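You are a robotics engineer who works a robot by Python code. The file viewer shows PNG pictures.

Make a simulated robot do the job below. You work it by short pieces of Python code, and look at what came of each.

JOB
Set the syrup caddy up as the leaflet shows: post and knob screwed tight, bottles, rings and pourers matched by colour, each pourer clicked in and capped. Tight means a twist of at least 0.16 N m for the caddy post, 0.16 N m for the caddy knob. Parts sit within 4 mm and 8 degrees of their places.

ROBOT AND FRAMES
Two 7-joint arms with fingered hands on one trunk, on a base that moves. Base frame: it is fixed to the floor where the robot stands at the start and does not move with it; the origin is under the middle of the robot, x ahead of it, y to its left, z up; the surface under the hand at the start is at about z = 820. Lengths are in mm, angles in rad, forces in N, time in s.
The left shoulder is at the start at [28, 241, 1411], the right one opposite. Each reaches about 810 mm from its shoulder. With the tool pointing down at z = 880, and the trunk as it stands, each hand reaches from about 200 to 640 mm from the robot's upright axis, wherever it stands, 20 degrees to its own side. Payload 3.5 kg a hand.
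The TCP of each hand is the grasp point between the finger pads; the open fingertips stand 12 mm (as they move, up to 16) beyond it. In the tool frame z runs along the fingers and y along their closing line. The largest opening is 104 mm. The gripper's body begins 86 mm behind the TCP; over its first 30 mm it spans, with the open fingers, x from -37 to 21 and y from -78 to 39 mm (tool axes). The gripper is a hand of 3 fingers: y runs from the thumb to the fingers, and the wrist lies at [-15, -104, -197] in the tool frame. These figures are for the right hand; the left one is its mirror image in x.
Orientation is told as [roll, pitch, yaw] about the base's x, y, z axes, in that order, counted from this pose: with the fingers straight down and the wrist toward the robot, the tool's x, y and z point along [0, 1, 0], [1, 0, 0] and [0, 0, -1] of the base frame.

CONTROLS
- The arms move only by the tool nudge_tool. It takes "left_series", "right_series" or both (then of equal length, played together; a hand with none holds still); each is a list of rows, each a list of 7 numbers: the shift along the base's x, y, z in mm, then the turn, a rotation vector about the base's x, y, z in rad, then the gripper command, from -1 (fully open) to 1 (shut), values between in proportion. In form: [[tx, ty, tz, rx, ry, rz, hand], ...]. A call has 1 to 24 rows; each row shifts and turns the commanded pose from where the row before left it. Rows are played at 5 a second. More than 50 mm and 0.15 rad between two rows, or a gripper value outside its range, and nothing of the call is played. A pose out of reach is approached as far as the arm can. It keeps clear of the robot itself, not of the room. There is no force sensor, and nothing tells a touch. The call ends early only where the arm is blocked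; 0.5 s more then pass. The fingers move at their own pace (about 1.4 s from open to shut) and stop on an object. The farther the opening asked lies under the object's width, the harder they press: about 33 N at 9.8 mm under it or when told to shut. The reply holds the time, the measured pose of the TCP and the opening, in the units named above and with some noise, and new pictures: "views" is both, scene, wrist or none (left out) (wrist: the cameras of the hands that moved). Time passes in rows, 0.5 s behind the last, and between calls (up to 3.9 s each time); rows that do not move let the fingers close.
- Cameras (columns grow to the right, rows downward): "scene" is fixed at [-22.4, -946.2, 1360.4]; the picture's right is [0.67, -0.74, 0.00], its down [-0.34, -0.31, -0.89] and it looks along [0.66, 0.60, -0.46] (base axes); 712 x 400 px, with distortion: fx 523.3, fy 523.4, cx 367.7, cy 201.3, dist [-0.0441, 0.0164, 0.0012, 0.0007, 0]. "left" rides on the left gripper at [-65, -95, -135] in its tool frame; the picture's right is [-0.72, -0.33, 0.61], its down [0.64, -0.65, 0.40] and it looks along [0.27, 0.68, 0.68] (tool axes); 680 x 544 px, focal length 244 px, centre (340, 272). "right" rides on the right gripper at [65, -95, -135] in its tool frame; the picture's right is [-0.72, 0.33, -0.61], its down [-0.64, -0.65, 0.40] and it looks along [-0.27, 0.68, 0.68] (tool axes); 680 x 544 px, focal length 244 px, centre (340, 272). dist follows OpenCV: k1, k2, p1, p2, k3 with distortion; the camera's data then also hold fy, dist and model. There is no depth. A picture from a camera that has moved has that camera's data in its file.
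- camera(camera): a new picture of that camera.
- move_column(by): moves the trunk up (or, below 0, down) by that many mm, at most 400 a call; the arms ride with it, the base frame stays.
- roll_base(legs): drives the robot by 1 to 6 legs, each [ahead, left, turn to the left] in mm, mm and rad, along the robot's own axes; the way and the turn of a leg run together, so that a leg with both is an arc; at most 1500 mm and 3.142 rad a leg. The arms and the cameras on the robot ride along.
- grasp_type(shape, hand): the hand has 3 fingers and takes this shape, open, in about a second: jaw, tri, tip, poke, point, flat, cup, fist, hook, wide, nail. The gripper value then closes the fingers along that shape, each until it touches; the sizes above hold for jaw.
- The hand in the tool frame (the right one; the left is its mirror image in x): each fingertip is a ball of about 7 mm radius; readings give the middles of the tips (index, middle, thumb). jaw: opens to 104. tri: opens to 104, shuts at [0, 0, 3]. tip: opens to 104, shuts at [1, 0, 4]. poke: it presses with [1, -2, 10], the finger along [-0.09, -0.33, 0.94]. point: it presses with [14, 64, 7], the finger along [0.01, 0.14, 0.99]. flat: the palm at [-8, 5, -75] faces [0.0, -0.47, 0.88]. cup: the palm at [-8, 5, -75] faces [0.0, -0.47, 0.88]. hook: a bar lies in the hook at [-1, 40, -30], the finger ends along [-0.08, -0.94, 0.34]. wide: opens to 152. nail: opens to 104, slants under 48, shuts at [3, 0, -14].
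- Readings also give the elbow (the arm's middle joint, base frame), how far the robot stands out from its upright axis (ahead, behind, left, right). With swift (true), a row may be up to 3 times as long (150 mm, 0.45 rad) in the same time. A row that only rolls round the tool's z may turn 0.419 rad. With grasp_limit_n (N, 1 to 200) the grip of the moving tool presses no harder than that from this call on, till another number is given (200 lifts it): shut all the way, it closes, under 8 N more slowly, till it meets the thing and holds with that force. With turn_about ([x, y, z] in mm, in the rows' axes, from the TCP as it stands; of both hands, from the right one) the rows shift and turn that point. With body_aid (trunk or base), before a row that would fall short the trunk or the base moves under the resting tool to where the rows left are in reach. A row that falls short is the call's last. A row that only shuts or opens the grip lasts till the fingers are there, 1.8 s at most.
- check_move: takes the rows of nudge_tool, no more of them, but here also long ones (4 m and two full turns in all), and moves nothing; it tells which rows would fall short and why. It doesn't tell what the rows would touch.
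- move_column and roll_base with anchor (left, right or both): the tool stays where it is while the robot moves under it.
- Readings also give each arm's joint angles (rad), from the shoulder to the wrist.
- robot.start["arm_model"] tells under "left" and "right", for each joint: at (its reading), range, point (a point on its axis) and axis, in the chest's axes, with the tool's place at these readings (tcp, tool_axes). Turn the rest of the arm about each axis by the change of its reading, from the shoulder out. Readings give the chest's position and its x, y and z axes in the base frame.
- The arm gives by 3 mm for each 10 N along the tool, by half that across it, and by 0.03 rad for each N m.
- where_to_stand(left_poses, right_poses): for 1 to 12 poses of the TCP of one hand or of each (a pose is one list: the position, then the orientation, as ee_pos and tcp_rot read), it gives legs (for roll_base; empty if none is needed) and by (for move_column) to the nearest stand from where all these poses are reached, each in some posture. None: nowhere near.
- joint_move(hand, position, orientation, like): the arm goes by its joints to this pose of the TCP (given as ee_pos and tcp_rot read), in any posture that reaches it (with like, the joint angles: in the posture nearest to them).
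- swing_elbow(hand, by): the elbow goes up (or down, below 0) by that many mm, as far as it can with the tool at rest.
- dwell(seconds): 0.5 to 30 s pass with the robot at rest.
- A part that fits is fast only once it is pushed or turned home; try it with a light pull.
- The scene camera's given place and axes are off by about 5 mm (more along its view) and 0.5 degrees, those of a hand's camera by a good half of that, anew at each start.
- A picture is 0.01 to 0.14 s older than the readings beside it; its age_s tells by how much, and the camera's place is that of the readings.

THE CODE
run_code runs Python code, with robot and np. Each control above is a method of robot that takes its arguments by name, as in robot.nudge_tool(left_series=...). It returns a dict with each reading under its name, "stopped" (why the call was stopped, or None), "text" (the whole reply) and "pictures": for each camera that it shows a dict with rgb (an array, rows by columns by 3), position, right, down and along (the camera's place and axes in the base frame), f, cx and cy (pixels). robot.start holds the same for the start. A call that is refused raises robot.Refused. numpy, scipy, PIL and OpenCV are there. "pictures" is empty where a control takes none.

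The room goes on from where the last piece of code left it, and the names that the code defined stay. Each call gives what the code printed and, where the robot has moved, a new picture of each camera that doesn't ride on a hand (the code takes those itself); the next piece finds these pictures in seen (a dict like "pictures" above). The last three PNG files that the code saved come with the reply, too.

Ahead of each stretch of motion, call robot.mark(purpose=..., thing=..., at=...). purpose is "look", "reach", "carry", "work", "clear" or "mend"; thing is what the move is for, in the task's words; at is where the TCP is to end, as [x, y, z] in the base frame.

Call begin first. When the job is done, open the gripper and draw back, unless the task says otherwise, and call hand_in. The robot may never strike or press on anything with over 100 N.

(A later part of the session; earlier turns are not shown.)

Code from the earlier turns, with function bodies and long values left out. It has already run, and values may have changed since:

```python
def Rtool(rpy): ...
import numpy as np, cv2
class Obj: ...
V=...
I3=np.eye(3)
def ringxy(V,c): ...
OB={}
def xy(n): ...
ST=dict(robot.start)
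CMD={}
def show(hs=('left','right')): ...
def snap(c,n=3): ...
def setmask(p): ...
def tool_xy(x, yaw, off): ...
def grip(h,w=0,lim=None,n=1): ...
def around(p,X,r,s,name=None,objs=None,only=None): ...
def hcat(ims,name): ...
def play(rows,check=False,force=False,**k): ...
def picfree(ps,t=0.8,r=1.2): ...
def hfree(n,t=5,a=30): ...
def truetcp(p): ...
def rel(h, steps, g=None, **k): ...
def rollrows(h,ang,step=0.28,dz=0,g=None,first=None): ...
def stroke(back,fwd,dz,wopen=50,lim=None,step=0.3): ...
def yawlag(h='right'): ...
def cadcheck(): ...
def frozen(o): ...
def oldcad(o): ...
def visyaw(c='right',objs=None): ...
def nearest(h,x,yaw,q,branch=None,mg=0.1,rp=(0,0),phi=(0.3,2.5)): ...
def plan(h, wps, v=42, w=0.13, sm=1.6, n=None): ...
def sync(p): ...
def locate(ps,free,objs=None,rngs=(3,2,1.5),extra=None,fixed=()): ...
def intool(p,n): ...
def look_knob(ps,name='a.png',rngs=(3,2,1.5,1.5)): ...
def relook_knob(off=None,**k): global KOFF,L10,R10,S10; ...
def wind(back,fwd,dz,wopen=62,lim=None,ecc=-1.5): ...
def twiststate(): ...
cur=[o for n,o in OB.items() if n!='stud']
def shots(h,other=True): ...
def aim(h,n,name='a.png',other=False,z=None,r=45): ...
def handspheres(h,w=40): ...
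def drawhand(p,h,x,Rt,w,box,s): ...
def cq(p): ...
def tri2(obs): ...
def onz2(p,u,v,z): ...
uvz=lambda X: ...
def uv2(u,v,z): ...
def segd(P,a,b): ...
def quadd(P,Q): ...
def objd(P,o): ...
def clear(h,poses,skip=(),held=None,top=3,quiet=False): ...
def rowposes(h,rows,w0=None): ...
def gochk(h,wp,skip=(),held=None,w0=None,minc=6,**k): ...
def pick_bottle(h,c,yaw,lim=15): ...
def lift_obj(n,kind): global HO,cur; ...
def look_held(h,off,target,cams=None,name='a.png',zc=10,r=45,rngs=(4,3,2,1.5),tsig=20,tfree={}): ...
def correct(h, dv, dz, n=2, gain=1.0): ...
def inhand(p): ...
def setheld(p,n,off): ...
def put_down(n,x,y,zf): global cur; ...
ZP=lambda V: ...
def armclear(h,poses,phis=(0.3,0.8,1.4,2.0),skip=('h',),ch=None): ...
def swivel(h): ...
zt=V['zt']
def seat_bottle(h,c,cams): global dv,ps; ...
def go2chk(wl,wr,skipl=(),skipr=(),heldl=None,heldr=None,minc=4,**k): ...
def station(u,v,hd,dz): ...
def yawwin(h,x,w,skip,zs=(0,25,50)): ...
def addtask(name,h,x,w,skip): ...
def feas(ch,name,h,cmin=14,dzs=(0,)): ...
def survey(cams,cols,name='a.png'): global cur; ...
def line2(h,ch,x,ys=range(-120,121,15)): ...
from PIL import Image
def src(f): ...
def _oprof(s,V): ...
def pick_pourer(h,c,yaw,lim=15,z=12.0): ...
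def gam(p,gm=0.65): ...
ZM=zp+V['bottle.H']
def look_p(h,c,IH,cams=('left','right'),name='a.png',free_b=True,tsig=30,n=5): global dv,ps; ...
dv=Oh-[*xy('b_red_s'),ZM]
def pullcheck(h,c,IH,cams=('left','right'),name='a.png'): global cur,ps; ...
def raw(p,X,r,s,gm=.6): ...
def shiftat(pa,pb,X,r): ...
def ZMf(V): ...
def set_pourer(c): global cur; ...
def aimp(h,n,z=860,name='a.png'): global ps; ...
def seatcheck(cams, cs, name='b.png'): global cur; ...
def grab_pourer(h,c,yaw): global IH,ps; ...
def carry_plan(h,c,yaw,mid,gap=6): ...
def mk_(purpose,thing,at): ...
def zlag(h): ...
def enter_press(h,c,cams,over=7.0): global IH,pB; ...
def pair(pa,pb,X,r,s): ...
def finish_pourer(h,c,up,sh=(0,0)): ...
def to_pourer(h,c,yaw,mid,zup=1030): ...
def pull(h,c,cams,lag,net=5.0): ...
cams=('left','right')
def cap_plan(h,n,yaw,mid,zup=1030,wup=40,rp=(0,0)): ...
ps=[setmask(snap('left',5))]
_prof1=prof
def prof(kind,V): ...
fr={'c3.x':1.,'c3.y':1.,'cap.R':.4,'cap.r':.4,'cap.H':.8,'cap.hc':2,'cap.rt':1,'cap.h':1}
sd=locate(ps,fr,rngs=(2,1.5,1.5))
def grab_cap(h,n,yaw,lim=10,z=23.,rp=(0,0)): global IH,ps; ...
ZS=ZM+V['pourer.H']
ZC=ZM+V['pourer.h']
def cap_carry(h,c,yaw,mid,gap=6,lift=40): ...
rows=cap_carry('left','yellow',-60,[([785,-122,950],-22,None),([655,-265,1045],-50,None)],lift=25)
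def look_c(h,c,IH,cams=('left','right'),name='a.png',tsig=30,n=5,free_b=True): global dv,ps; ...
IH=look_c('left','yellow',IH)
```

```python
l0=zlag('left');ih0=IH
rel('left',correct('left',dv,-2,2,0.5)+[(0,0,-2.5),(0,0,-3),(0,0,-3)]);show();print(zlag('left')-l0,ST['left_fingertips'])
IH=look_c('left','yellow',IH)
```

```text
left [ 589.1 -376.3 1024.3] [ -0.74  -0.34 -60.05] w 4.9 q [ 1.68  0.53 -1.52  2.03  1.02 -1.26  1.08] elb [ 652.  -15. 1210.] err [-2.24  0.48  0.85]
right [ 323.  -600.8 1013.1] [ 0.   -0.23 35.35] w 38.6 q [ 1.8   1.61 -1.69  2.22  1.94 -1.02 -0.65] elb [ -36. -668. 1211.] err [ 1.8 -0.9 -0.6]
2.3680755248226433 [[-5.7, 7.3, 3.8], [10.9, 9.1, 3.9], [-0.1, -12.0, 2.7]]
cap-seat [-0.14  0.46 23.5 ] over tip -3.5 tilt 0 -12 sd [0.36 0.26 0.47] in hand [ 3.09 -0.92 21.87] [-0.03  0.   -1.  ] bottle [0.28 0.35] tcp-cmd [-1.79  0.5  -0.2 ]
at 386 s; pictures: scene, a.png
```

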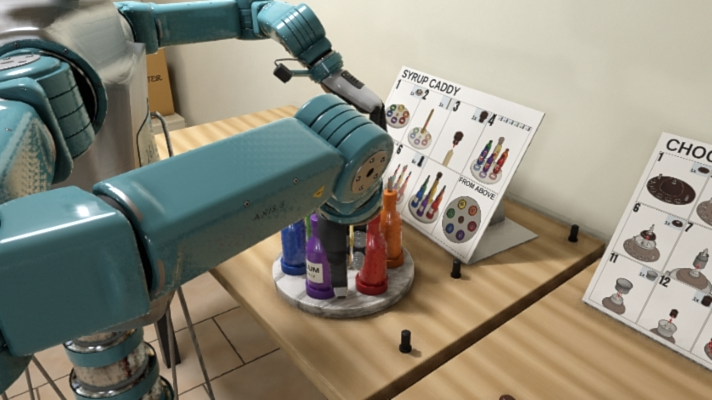

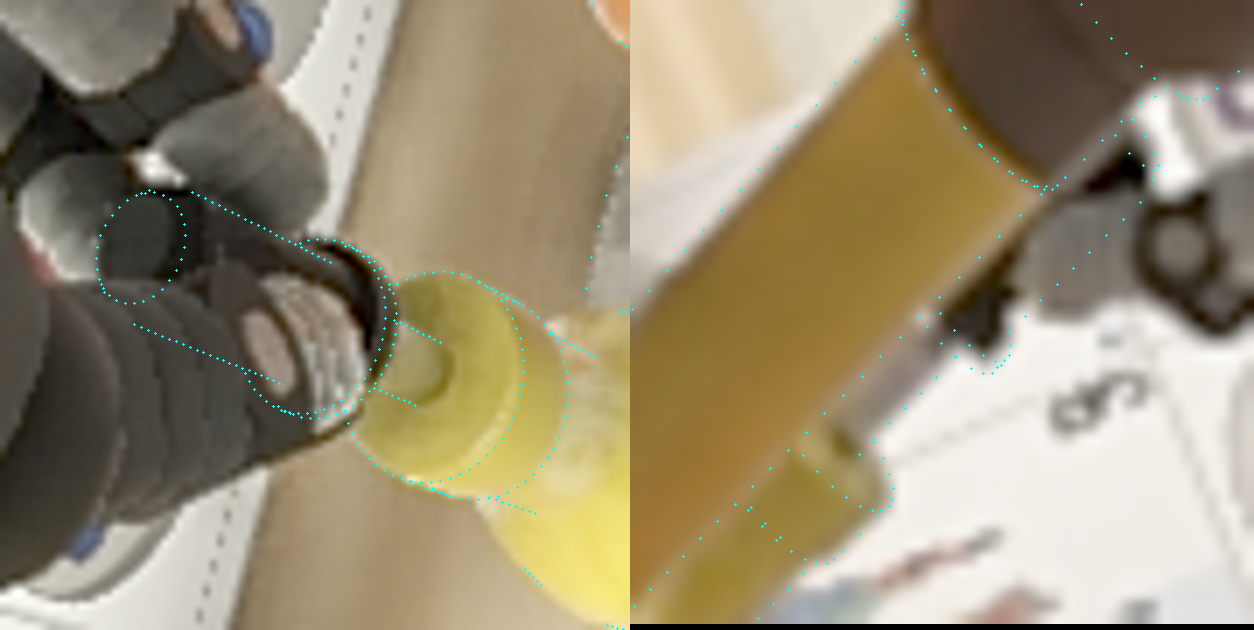

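```python
pA=ps;l0=zlag('left')
rel('left',[(0,0,-3.5),(0,0,-4),(0,0,-4)]);show();print(zlag('left')-l0,ST['left_fingertips'])
IH=look_c('left','yellow',IH)
Image.fromarray(pair(pA[0],ps[0],truetcp(pA[0])[0]-[0,0,12],35,8)).save('b.png')
```

```text
left [ 587.3 -376.2 1012.6] [ -0.74  -0.34 -60.05] w 4.2 q [ 1.65  0.53 -1.54  2.03  0.99 -1.25  1.08] elb [ 651.  -14. 1202.] err [-4.04  0.58  0.65]
right [ 323.  -600.9 1013.1] [ 0.   -0.23 35.35] w 38.6 q [ 1.8   1.61 -1.69  2.22  1.94 -1.02 -0.65] elb [ -36. -668. 1211.] err [ 1.8 -1.  -0.6]
-0.1999999999999318 [[-5.7, 7.3, 3.8], [10.9, 9.1, 3.9], [0.7, -11.0, 2.6]]
cap-seat [ 0.04  0.01 12.15] over tip -14.9 tilt 0 -10 sd [0.39 0.27 0.48] in hand [ 3.02 -1.04 21.6 ] [-0.02  0.01 -1.  ] bottle [-0.16  0.47] tcp-cmd [-1.96  0.09 -0.32]
at 387 s; pictures: scene, a.png, b.png
```

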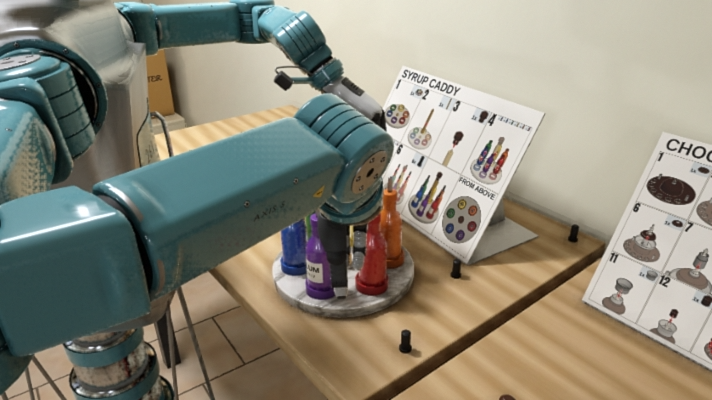

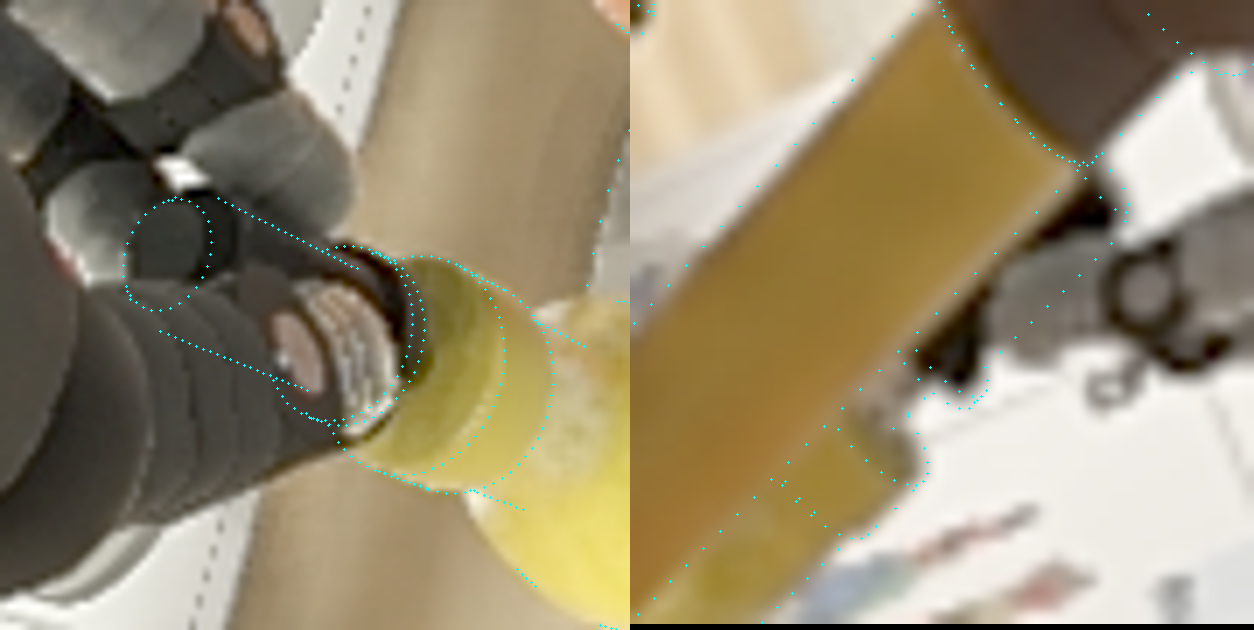

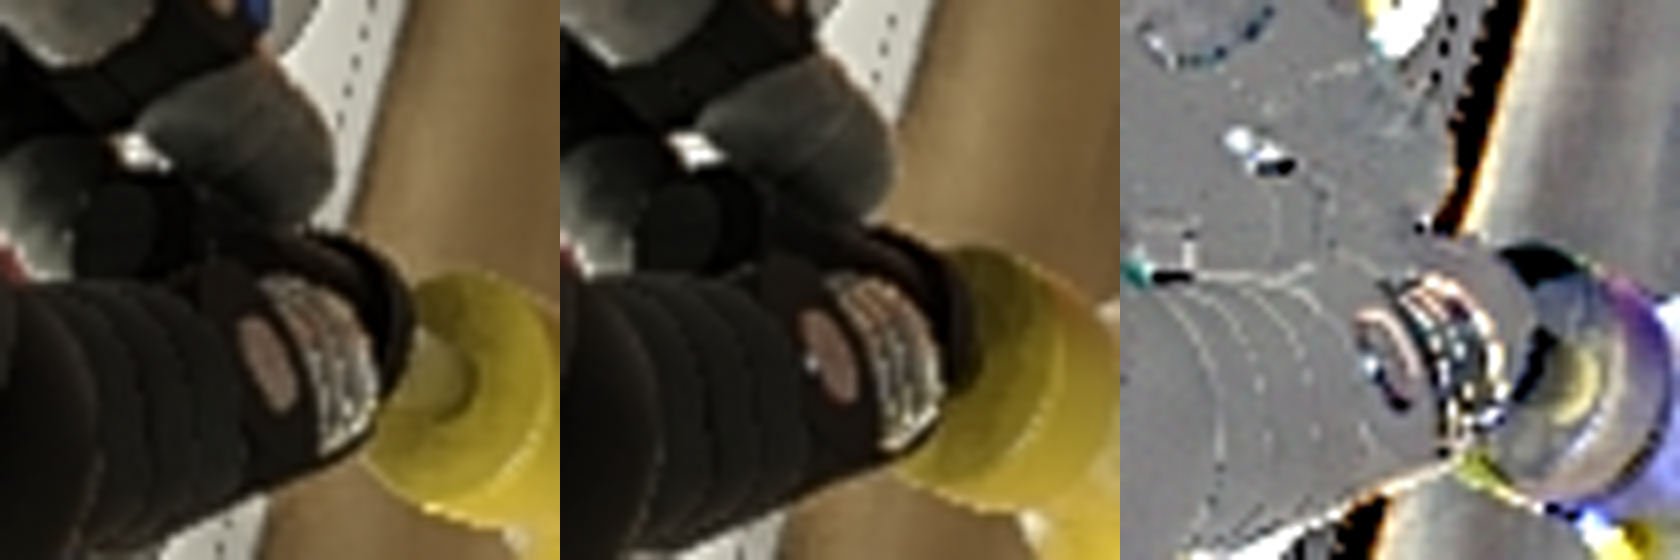

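```python
pA=ps;l0=zlag('left');mk_('work','cap',[*xy('b_yellow_s'),1000])
rel('left',[(0,0,-3.5),(0,0,-3.5),(0,0,-3),(0,0,-2.5),(0,0,-2),(0,0,-1.5)]);show();print(zlag('left')-l0,ST['left_fingertips'])
IH=look_c('left','yellow',(IH[0]-[0,0,0.7],IH[1]))
Image.fromarray(pair(pA[0],ps[0],truetcp(pA[0])[0]-[0,0,12],35,8)).save('b.png')
```

```text
left [ 586.9 -376.9  999. ] [ -0.74  -0.46 -60.05] w 5.9 q [ 1.62  0.52 -1.55  2.03  0.94 -1.23  1.09] elb [ 650.  -17. 1193.] err [-4.44 -0.12  3.05]
right [ 322.8 -600.7 1013.2] [ 0.   -0.23 35.35] w 38.6 q [ 1.8   1.61 -1.69  2.22  1.94 -1.02 -0.65] elb [ -36. -668. 1211.] err [ 1.6 -0.8 -0.5]
2.3999999999999773 [[-5.7, 7.3, 3.8], [10.9, 9.1, 3.9], [0.2, -10.8, 1.7]]
cap-seat [ 0.49 -0.57 -0.41] over tip -27.4 tilt -9 -9 sd [0.4  0.29 0.49] in hand [ 3.55 -0.72 20.88] [-0.02  0.   -1.  ] bottle [0.31 0.13] tcp-cmd [-1.7  -0.77  2.41]
at 389 s; pictures: scene, a.png, b.png
```

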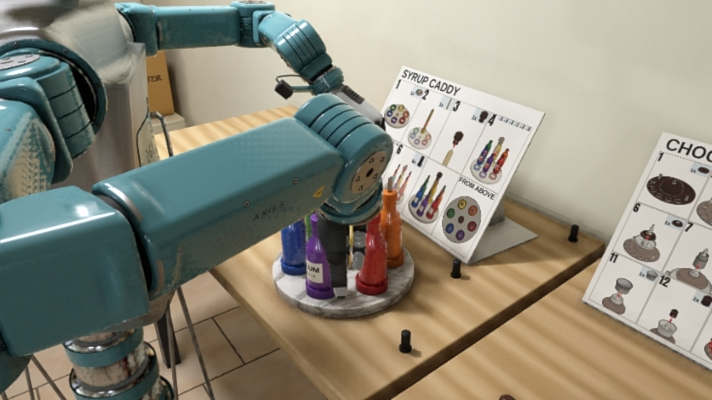

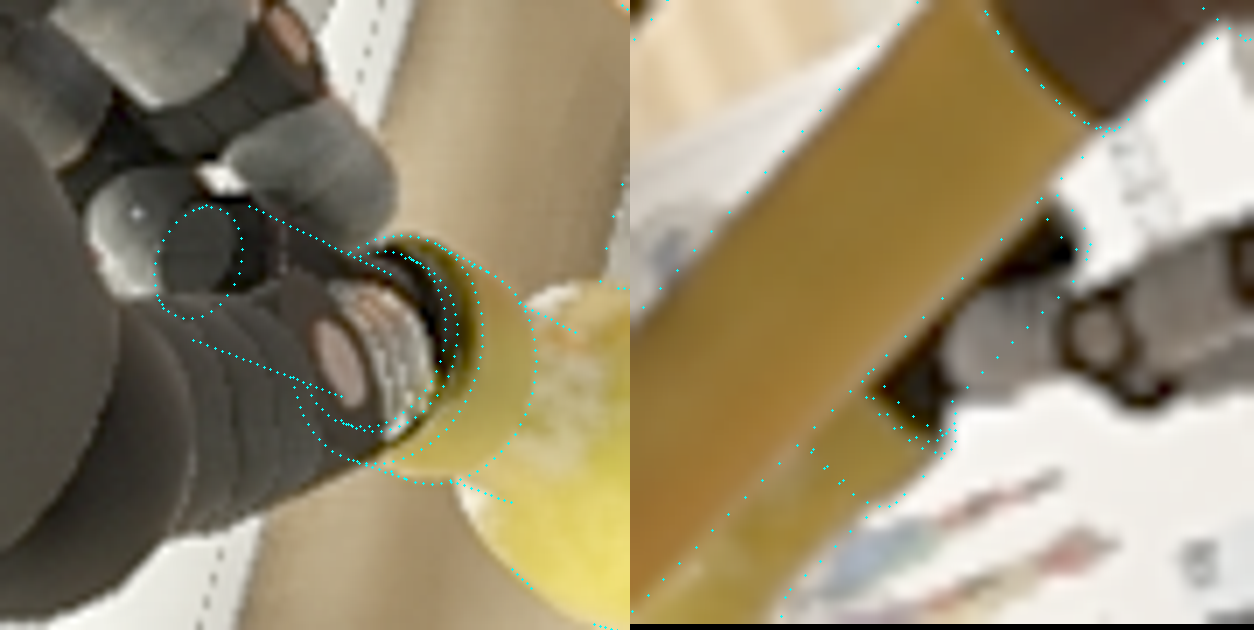

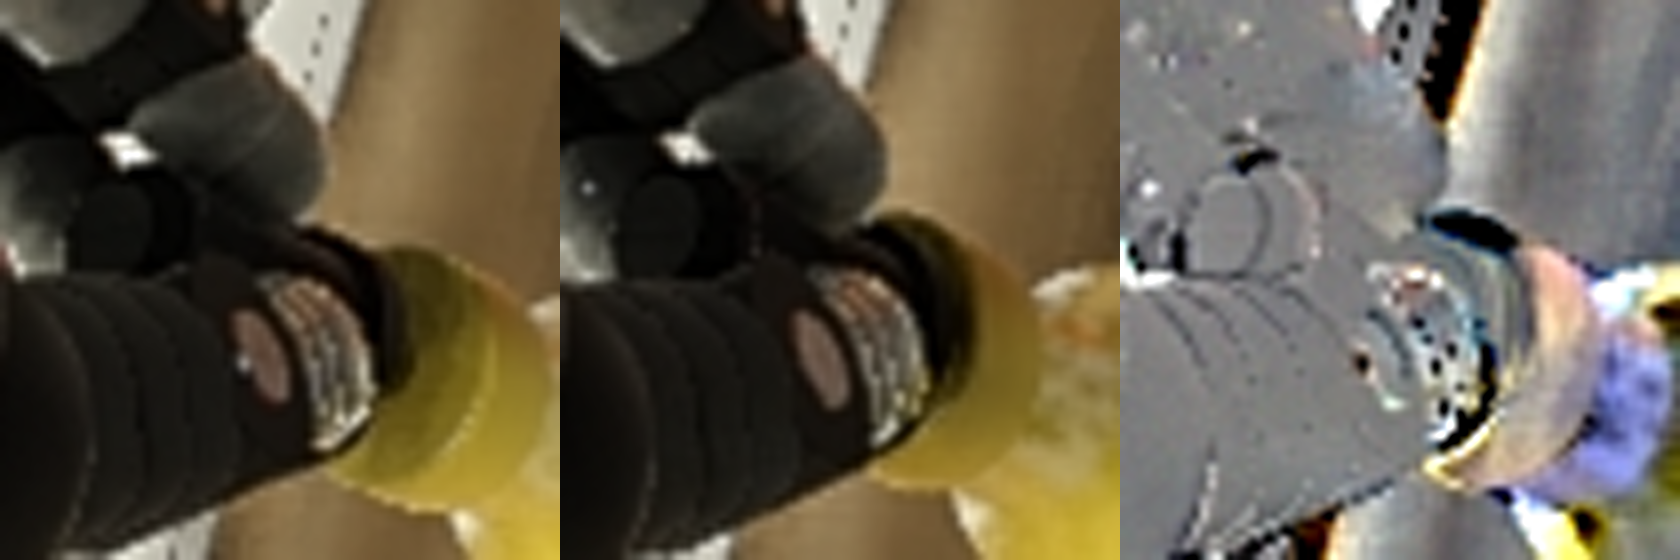

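```python
l1=zlag('left');rel('left',[(0,0,-2.2),(0,0,-2.2)]);print(zlag('left')-l0,ST['left_fingertips'])
IH=look_c('left','yellow',(IH[0]-[0,0,0.7],IH[1]));pB=ps;t_=truetcp(ps[0])[0][2]-CMD['left'][0][2];print('lag by camera',t_+0.3)
up=t_+0.3+1.3+5;rel('left',[(0,0,up*f) for f in(.27,.27,.2,.15,.11)]);show()
IH2=look_c('left','yellow',(IH[0]+[0,0,1.2],IH[1]),name='b.png',free_b=False)
B0=np.r_[xy('b_yellow_s'),0]
Image.fromarray(np.vstack([pair(pB[0],ps[0],B0+[0,0,ZM-20],75,3),pair(pB[-1],ps[-1],B0+[0,0,ZM],25,9)])).save('c.png')
```

```text
5.600000000000023 [[-5.7, 7.3, 3.8], [10.9, 9.1, 3.9], [0.2, -10.8, 1.7]]
cap-seat [ 0.54 -0.23 -0.92] over tip -28.0 tilt -11 -12 sd [0.43 0.3  0.58] in hand [ 3.55 -0.99 20.28] [-0.02  0.   -1.  ] bottle [0.19 0.05] tcp-cmd [-1.71 -0.66  5.7 ]
lag by camera 6.001704555121409
left [ 588.2 -377.  1003.1] [ -0.74  -0.29 -60.05] w 5.8 q [ 1.63  0.52 -1.54  2.03  0.96 -1.24  1.09] elb [ 650.  -14. 1196.] err [-3.14 -0.22 -0.75]
right [ 323.  -600.9 1013.3] [ 0.   -0.23 35.35] w 38.6 q [ 1.8   1.61 -1.69  2.22  1.94 -1.02 -0.65] elb [ -36. -668. 1211.] err [ 1.8 -1.  -0.4]
cap-seat [0.47 0.51 3.45] over tip -23.6 tilt -0 -4 sd [0.4  0.28 0.51] in hand [ 3.67 -1.19 21.48] [-0.02  0.01 -1.  ] bottle [0.19 0.05] tcp-cmd [-1.67 -0.3  -1.04]
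at 391 s; pictures: scene, a.png, b.png, c.png
```

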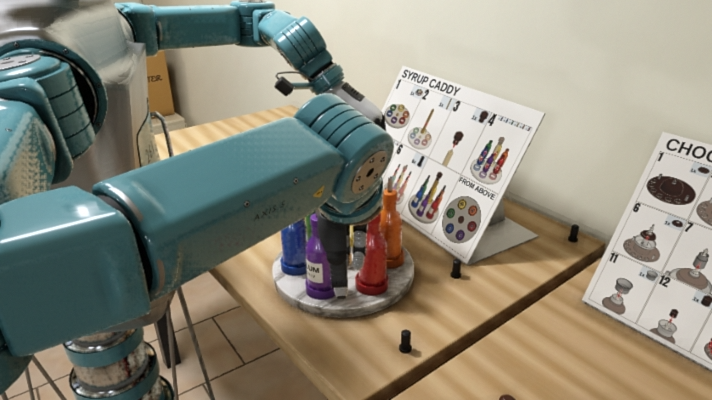

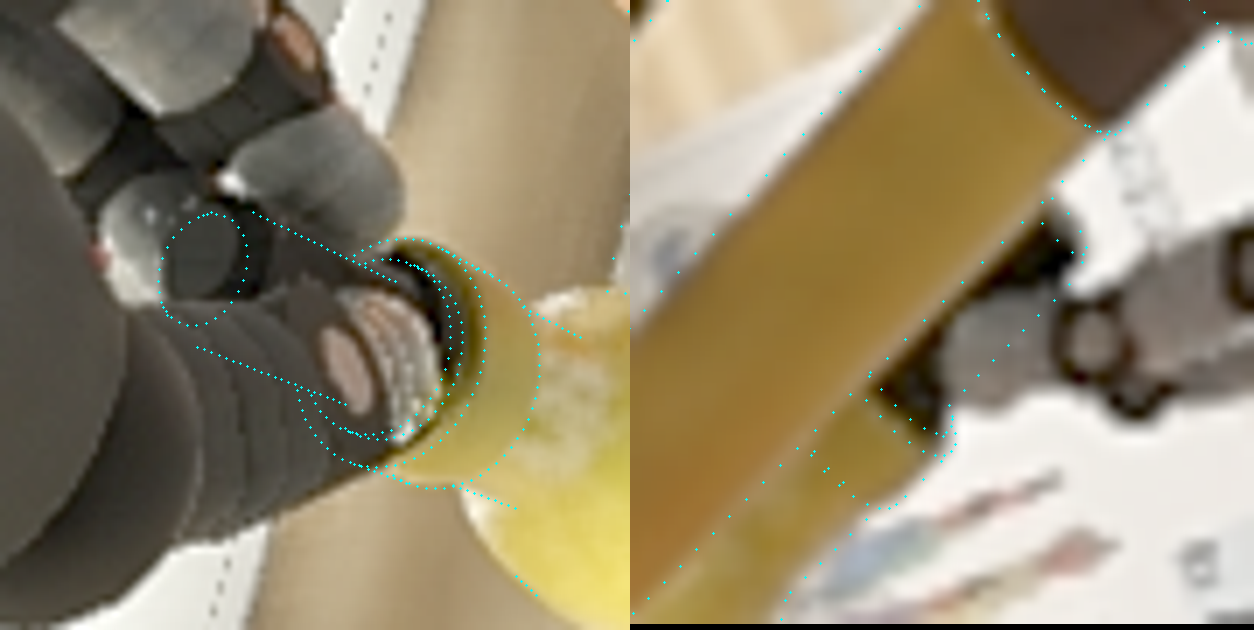

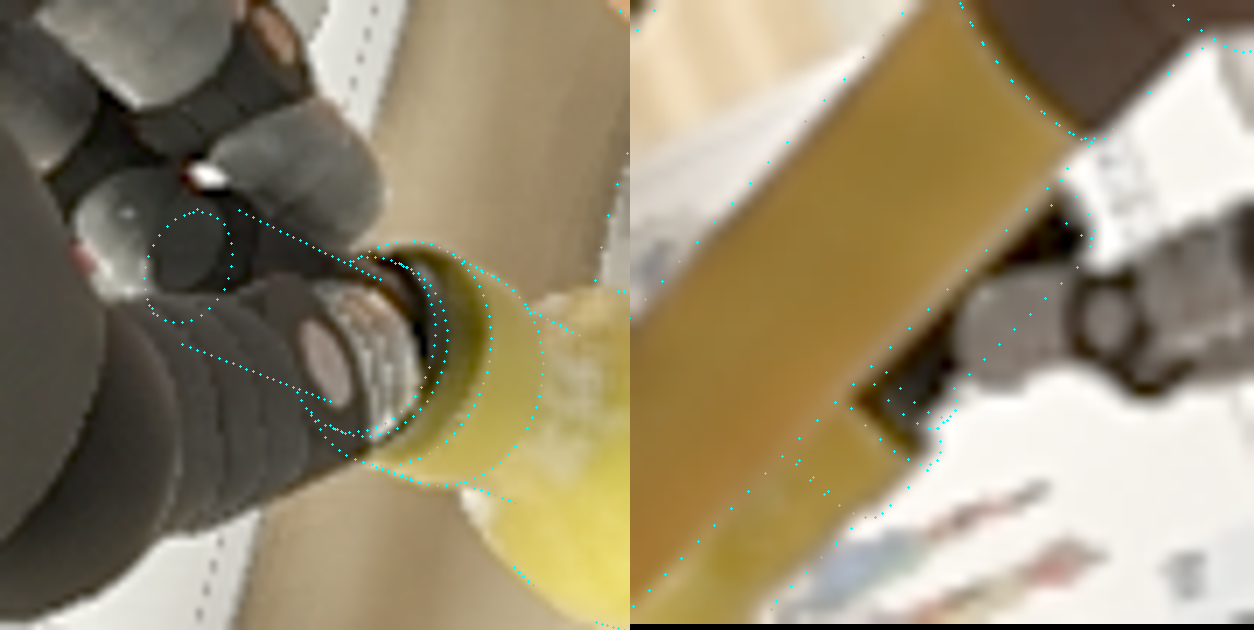

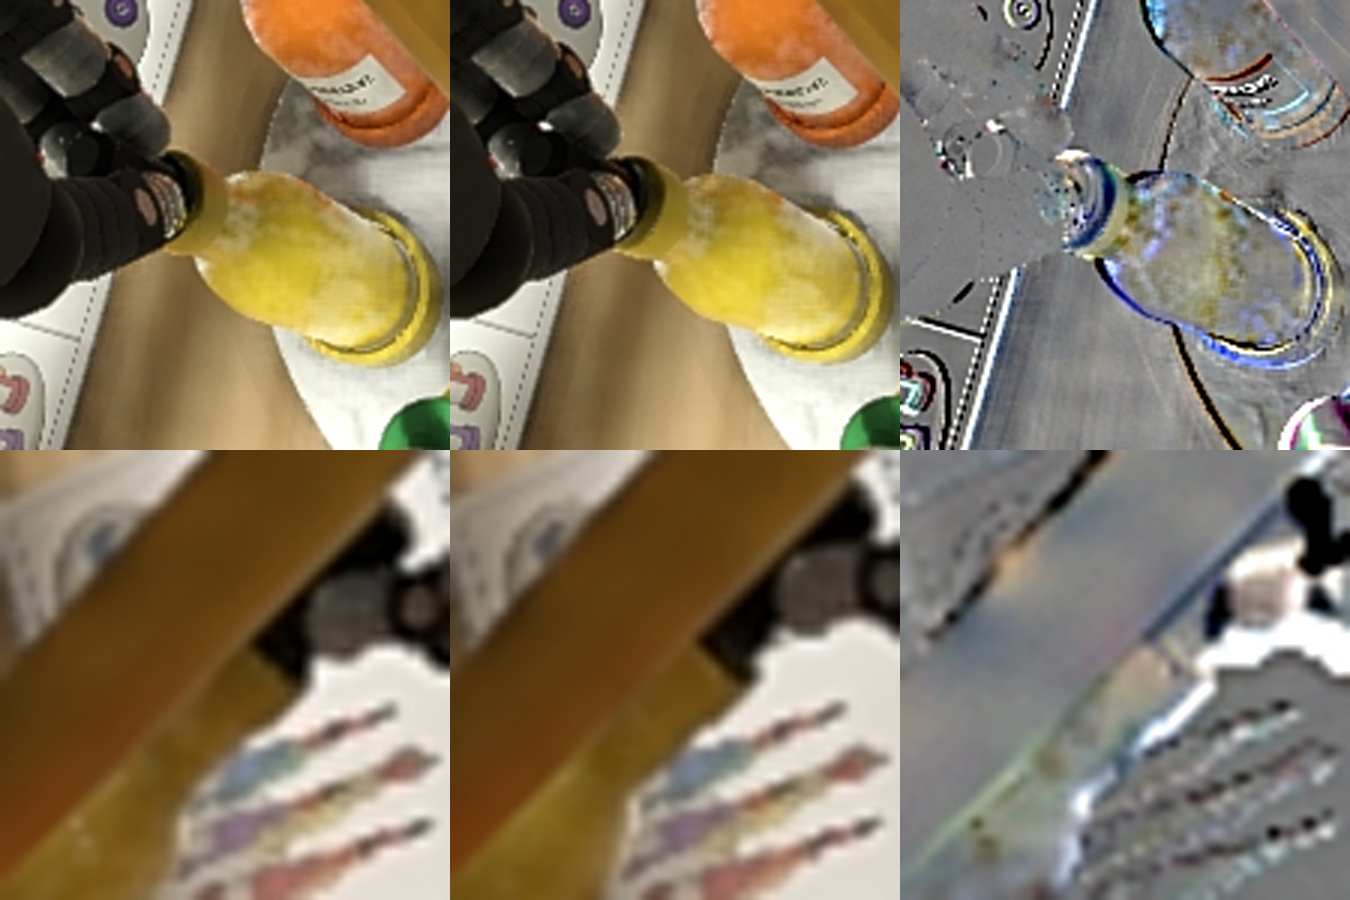

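```python
rel('left',[(0,0,-2.5),(0,0,-2.5),(0,0,-2),(0,0,-1.5)]);print(zlag('left')-l0)
def set_cap(n,c):
    global cur
    bn='b_%s_s'%c;OB.pop(n)
    OB['cs_'+c]=Obj('cs_'+c,'cap',lambda V,p,bn=bn:(np.array([V[bn+'.x'],V[bn+'.y'],ZMf(V)+V['pourer.h']]),I3))
    cur=[o for k,o in OB.items() if k!='stud']
def release_cap(h,n,c,back=3.0):
    x0=CMD[h][0];mk_('clear','cap',x0+[0,0,40])
    rel(h,[(0,0,back/2)]*2);grip(h,32);set_cap(n,c)
release_cap('left','c3','yellow');show()
rows,g=cap_plan('left','c2',-15,[([660,-250,1030],-50,36),([800,-90,945],-20,36)],zup=1040,wup=34)
```

```text
3.0982954448787723
left [ 586.5 -378.3  997.5] [ -0.8   -0.23 -59.99] w 32.1 q [ 1.61  0.52 -1.55  2.03  0.95 -1.24  1.09] elb [ 649.  -15. 1192.] err [-4.84 -1.52 -0.85]
right [ 323.  -600.9 1013.2] [ 0.   -0.23 35.35] w 38.6 q [ 1.8   1.61 -1.69  2.22  1.94 -1.02 -0.65] elb [ -36. -668. 1211.] err [ 1.8 -1.  -0.5]
clear: [('cs_yellow', 16.1, [597.0, -367.0, 1032.0]), ('c2', 17.5, [870.0, -75.0, 873.0]), ('ps_yellow', 22.2, [597.0, -367.0, 1032.0]), ('table', 41.6, [870.0, -75.0, 873.0]), ('leaflet', 53.4, [793.0, -103.0, 949.0]), ('b_yellow_s', 55.6, [597.0, -367.0, 1032.0])]
16 {0.3: ('board', 100), 0.8: ('knob', 111), 1.4: ('knob', 111), 2.0: ('knob', 111)} every row is in reach
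left fingertips at the last pose, as now bent (base frame): [[887.0, -87.0, 869.0], [891.0, -71.0, 868.0], [843.0, -69.0, 869.0]]
clear: [('table', 13.6, [870.0, -75.0, 845.0]), ('leaflet', 74.5, [870.0, -75.0, 845.0]), ('leafbase', 83.6, [870.0, -75.0, 845.0])]
at 394 s; pictures: scene
```

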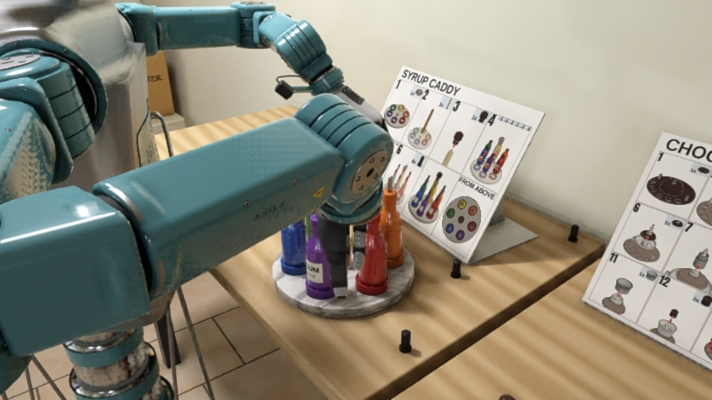

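```python
def aimc(h,n,name='a.png'):
    global ps
    ps=[setmask(snap(h,4))];locate(ps,{n+'.x':1.5,n+'.y':1.5},rngs=(4,3,2,1.5));sync(ps[0])
    print(n,np.array(xy(n)),'tcp',CMD[h][0],'vs reading',CMD[h][0]-ST[h+'_ee_pos'])
    hcat([around(gam(ps[0],.5),xy(n)+[838],60,5)],name)
mk_('reach','cap',[*g,845]);play({'left':rows});show();aimc('left','c2')
p_=setmask(snap('right',5));locate([p_],{});hcat([around(gam(p_),xy('cad')+[970],80,7)],'b.png')
```

```text
left [866.7 -75.2 872.7] [ -0.17  -0.23 -15.13] w 35.9 q [ 1.39  1.16 -1.63  1.61  0.85 -0.82  1.06] elb [ 607.  174. 1166.] err [-3.3  -0.45 -0.3 ]
right [ 323.  -600.9 1013.2] [ 0.   -0.23 35.35] w 38.6 q [ 1.81  1.61 -1.68  2.22  1.94 -1.03 -0.64] elb [ -37. -668. 1208.] err [ 1.8 -1.  -0.5]
c2 [869.96 -73.5 ] tcp [867.7  -74.07 873.39] vs reading [1.   1.13 0.69]
at 397 s; pictures: scene, a.png, b.png
```

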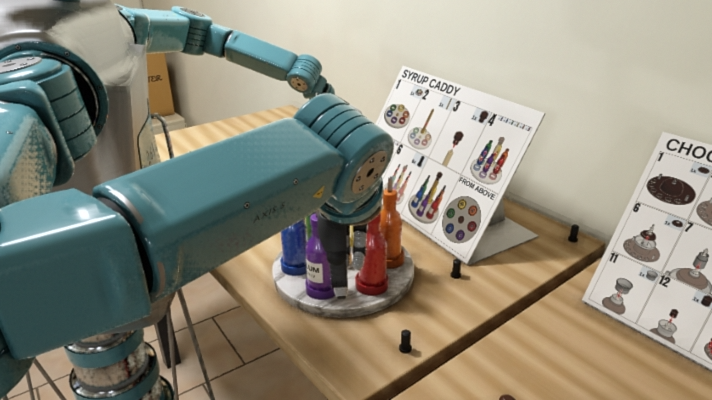

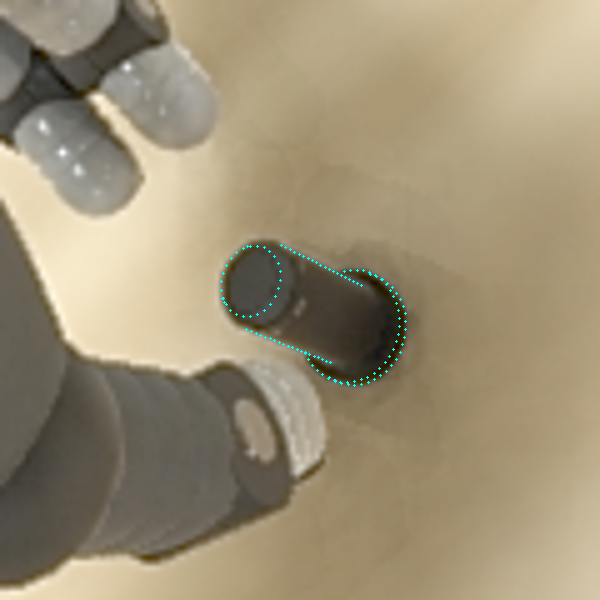

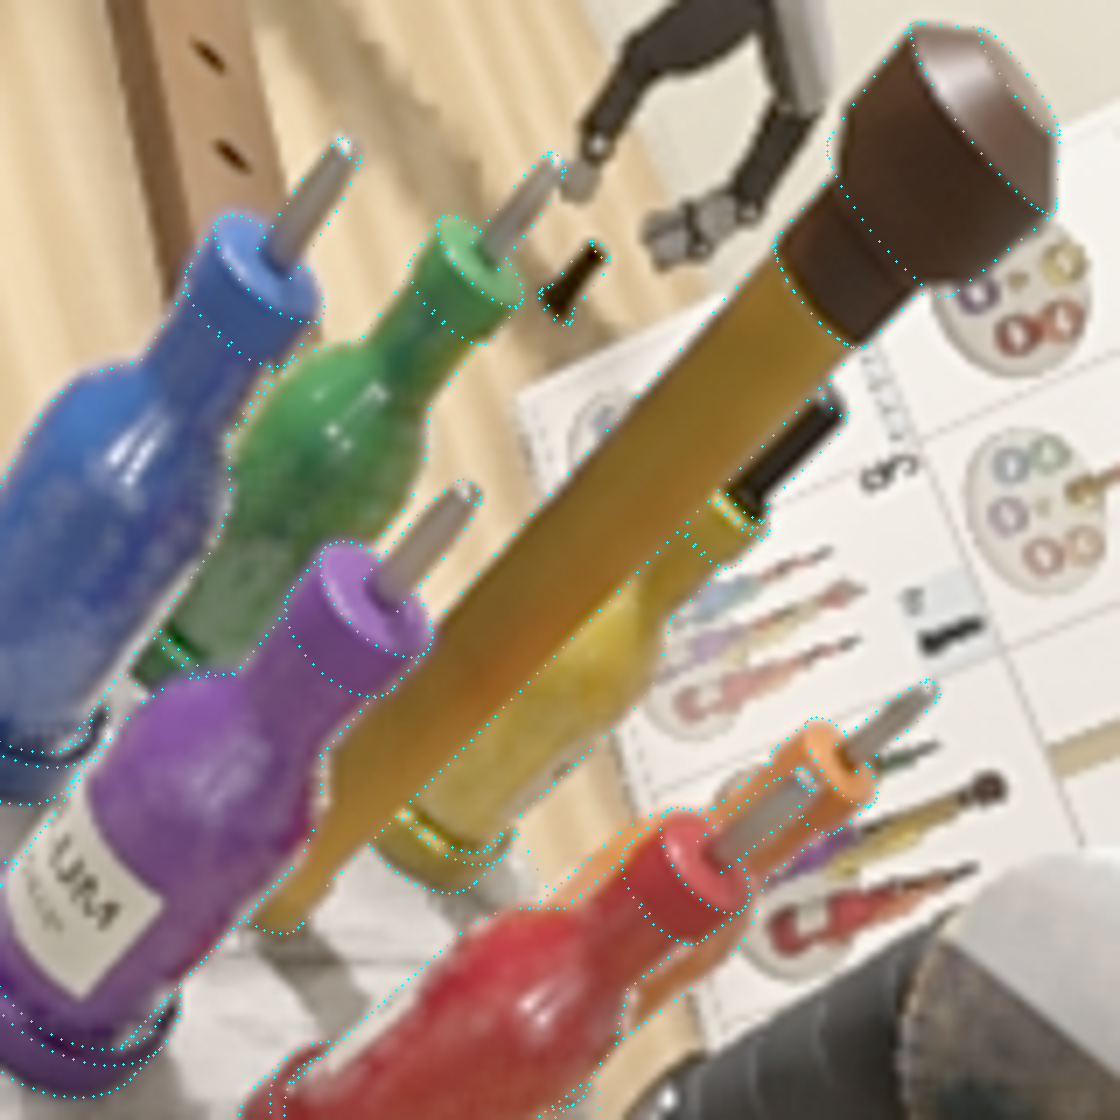

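```python
grab_cap('left','c2',-15)
rows=cap_carry('left','green',-45,[([780,-105,950],-22,None),([600,-262,1045],-42,None)],lift=25)
```

```text
clear: [('table', 12.5, [869.0, -75.0, 844.0]), ('leaflet', 72.2, [868.0, -75.0, 864.0]), ('leafbase', 82.4, [869.0, -75.0, 844.0])]
left [866.7 -75.3 842. ] [ -0.17  -0.23 -15.13] w 7.6 q [ 1.32  1.12 -1.64  1.54  0.79 -0.76  1.1 ] elb [ 608.  166. 1154.] err [-2.21  0.19 -1.86]
right [ 323.  -600.9 1013.1] [ 0.   -0.23 35.35] w 38.6 q [ 1.81  1.61 -1.68  2.22  1.94 -1.03 -0.64] elb [ -37. -668. 1208.] err [ 1.8 -1.  -0.6]
[[-5.6, 9.7, 4.2], [10.4, 10.4, 4.1], [0.3, -10.4, 2.7]]
Traceback (most recent call last):
  File "code161", line 1, in <module>
    grab_cap('left','c2',-15)
    ~~~~~~~~^^^^^^^^^^^^^^^^^
  File "code152", line 16, in grab_cap
    ps=[setmask(snap(h,4))];locate(ps,{},objs=[o for o in cur if o.name!=n]);lift_obj(n,'cap')
                            ~~~~~~^^^^^^^^^^^^^^^^^^^^^^^^^^^^^^^^^^^^^^^^^^
  File "code55", line 13, in locate
    return fit([(p,objs or cur,cur) for p in ps],V,{**pf,**free},rngs=rngs,prior={k:0. for k in pf},extra=extra,verbose=False)
ValueError: need at least one array to concatenate
at 400 s; pictures: scene
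```

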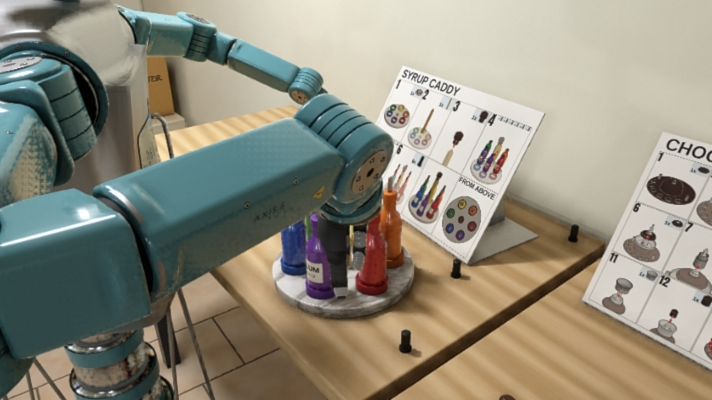

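```python
def cap_inhand(h,n):
    global ps,IH
    ps=[setmask(snap(h,4))];lift_obj(n,'cap')
    sd=locate(ps,{'h.x':2.,'h.y':2.,'h.a':50,'h.b':50},rngs=(4,3,2,1.5));IH=inhand(ps[0]);print('in tool',IH[0],IH[1].round(3),truetcp(ps[0])[0]-CMD[h][0]);sync(ps[0])
    hcat([around(gam(ps[0],.5),xy(n)+[838],45,7)],'a.png')
def grab_cap(h,n,yaw,lim=10,z=23.,rp=(0,0),minc=2):
    sx=1 if h=='right' else -1;Rt=Rtool(np.deg2rad([*rp,yaw]));x=np.r_[xy(n),zt+z-3.7]-Rt@[-2.2*sx,0.5,3.7]
    gochk(h,[(x+[0,0,14],[*rp,yaw],33,14),(x,[*rp,yaw],28,12)],skip=(n,),minc=minc)
    grip(h,0,lim);show();print(ST[h+'_fingertips']);cap_inhand(h,n)
cap_inhand('left','c2')
rows=cap_carry('left','green',-45,[([780,-105,950],-22,None),([600,-262,1045],-42,None)],lift=25)
```

```text
in tool [ 2.51 -0.04 21.88] [-0.03  0.02 -1.  ] [ 0.01  1.08 -1.1 ]
17 rows
clear: [('table', 19.5, [865.0, -76.0, 866.0]), ('ps_green', 24.8, [548.0, -306.0, 1046.0]), ('leaflet', 52.4, [817.0, -92.0, 916.0]), ('b_green_s', 56.0, [548.0, -306.0, 1046.0]), ('knob', 57.8, [548.0, -306.0, 1046.0]), ('cs_yellow', 62.9, [548.0, -306.0, 1046.0])]
clear: [('knob', 29.0, [527.0, -324.0, 1033.0]), ('b_green_s', 41.0, [527.0, -324.0, 1033.0]), ('post', 44.2, [527.0, -324.0, 1033.0])]
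every row is in reach
left fingertips at the last pose, as now bent (base frame): [[528.0, -337.0, 1029.0], [540.0, -325.0, 1029.0], [517.0, -318.0, 1030.0]]
{0.3: ('c1', 82), 0.8: ('board', 125), 1.4: ('leaflet', 136), 2.0: ('leaflet', 136)}
at 400 s; pictures: scene, a.png
```

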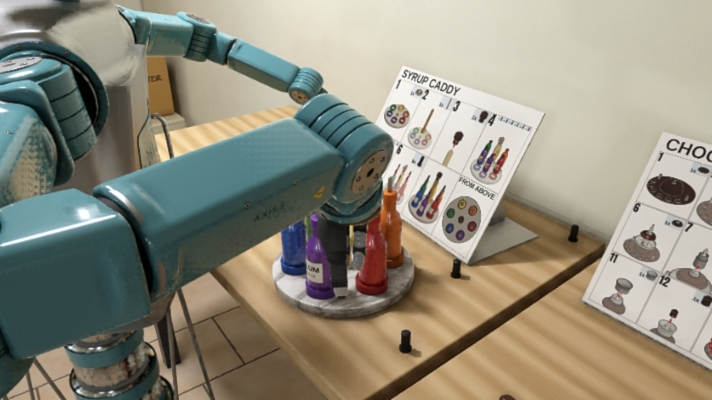

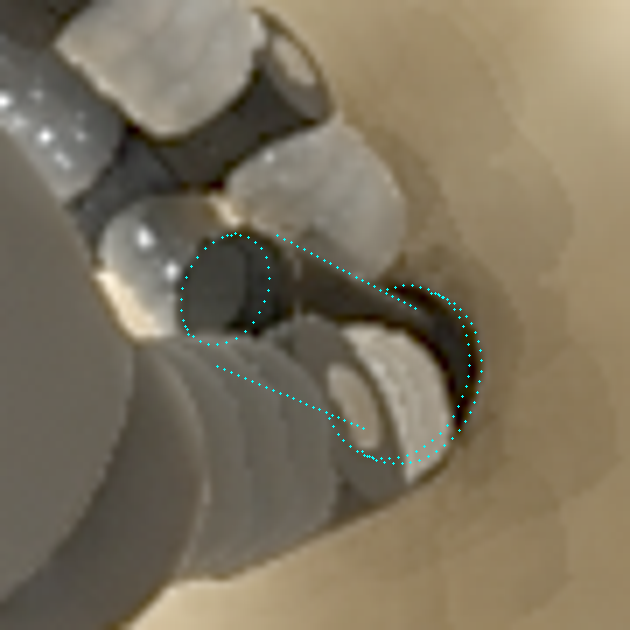

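```python
mk_('carry','cap',[*xy('b_green_s'),1000])
play({'left':rows});show();print(ST['left_fingertips'])
IH=look_c('left','green',(IH[0]+[0.4,-0.4,-0.3],IH[1]))
```

```text
left [ 524.4 -324.6 1032.7] [ -0.11  -0.17 -44.75] w 7.0 q [ 1.72  0.46 -1.51  2.34  0.99 -1.64  1.6 ] elb [ 651.  -33. 1217.] err [-2.13 -0.61 -0.04]
right [ 323.  -600.8 1013.1] [ 0.   -0.23 35.35] w 38.6 q [ 1.81  1.61 -1.68  2.22  1.94 -1.04 -0.64] elb [ -33. -670. 1209.] err [ 1.8 -0.9 -0.6]
[[-5.0, 9.3, 4.3], [10.4, 10.4, 4.1], [-1.4, -9.7, 3.4]]
cap-seat [-1.24 -1.22 33.63] over tip 6.6 tilt 29 -9 sd [0.32 0.21 0.39] in hand [ 2.3  -0.43 20.87] [-0.03  0.02 -1.  ] bottle [-0.05  0.27] tcp-cmd [-0.47 -0.97 -0.4 ]
at 404 s; pictures: scene, a.png
```

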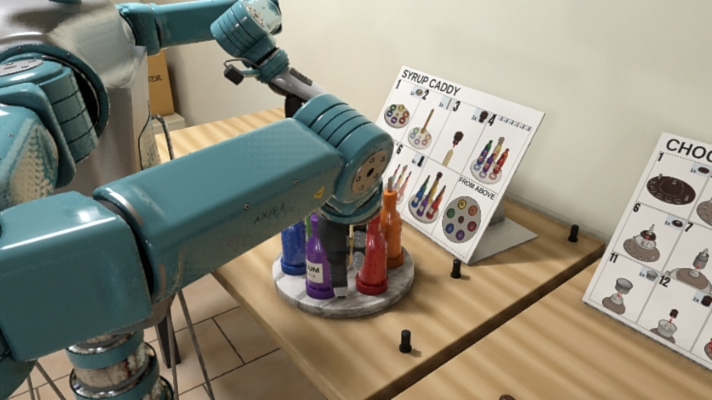

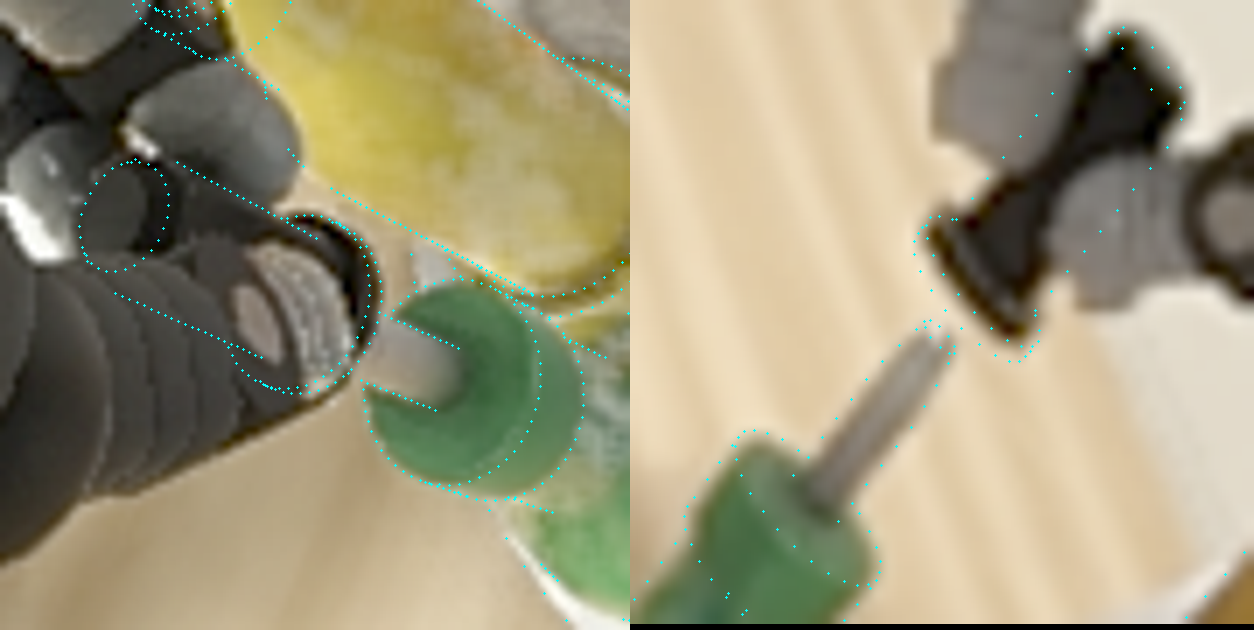

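```python
def cap_enter(h,c,cams,gain=0.6):
    global IH
    ih0=IH;dn=dv[2]-21.5;c0=truetcp(ps[0])[0][2]-CMD[h][0][2]
    rel(h,correct(h,dv,-0.3*dn,2,gain)+[(0,0,-0.7*dn/3)]*3)
    IH=look_c(h,c,IH,cams,name='a.png');c1=truetcp(ps[0])[0][2]-CMD[h][0][2]
    ok=dv[2]<24.3 and abs(IH[0][2]-ih0[0][2])<1.3 and np.abs(IH[1]-ih0[1]).max()<0.06 and np.hypot(*dv[:2])<1.8
    if not ok: print('NOT ENTERED CLEANLY')
    return ok
def cap_press(h,c,cams,over=4.0):
    global IH
    c0=truetcp(ps[0])[0][2]-CMD[h][0][2];tot=dv[2]+over+0.8;mk_('work','cap',[*xy('b_%s_s'%c),999])
    rel(h,[(-dv[0]*a,-dv[1]*a,-tot*f) for a,f in((.3,.16),(.3,.19),(0,.19),(0,.16),(0,.12),(0,.1),(0,.08))])
    IH=look_c(h,c,(IH[0]-[0,0,0.8],IH[1]),cams,name='b.png');lag=truetcp(ps[0])[0][2]-CMD[h][0][2]-c0;print('lag',lag);return lag
if cap_enter('left','green',cams):
    lag=cap_press('left','green',cams,7.5);pB=ps
    up=lag+1.3+4.5;rel('left',[(0,0,up*f) for f in(.27,.27,.2,.15,.11)]);show()
    IH2=look_c('left','green',(IH[0]+[0,0,1.2],IH[1]),name='a.png',free_b=False)
    B0=np.r_[xy('b_green_s'),0]
    Image.fromarray(np.vstack([pair(pB[0],ps[0],B0+[0,0,ZM-20],75,3),pair(pB[-1],ps[-1],B0+[0,0,ZM],25,9)])).save('c.png')
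```

```text
cap-seat [ 0.41 -0.19 22.85] over tip -4.2 tilt 30 2 sd [0.33 0.19 0.37] in hand [ 2.49 -0.48 20.41] [-0.04  0.04 -1.  ] bottle [0.17 0.47] tcp-cmd [ 0.05 -1.18  0.48]
cap-seat [ 0.77  0.04 -2.3 ] over tip -29.3 tilt 18 -8 sd [0.59 0.44 0.54] in hand [ 3.13 -1.01 19.28] [-0.04  0.03 -1.  ] bottle [0.56 0.43] tcp-cmd [ 0.87 -1.83  5.38]
lag 4.901390336742793
left [ 527.2 -324.9 1002. ] [ -0.92  -0.69 -44.81] w 6.5 q [ 1.64  0.48 -1.58  2.35  0.86 -1.59  1.61] elb [ 650.  -26. 1196.] err [-0.43 -2.6   1.8 ]
right [ 323.  -601.3 1013. ] [ 0.   -0.23 35.35] w 38.6 q [ 1.8   1.61 -1.68  2.22  1.94 -1.03 -0.65] elb [ -35. -666. 1212.] err [ 1.8 -1.4 -0.7]
cap-seat [0.73 0.03 3.84] over tip -23.2 tilt 29 5 sd [0.41 0.27 0.46] in hand [ 3.2  -0.6  19.35] [-0.04  0.04 -1.  ] bottle [0.56 0.43] tcp-cmd [ 0.55 -1.72  0.88]
at 408 s; pictures: scene, b.png, a.png, c.png
```

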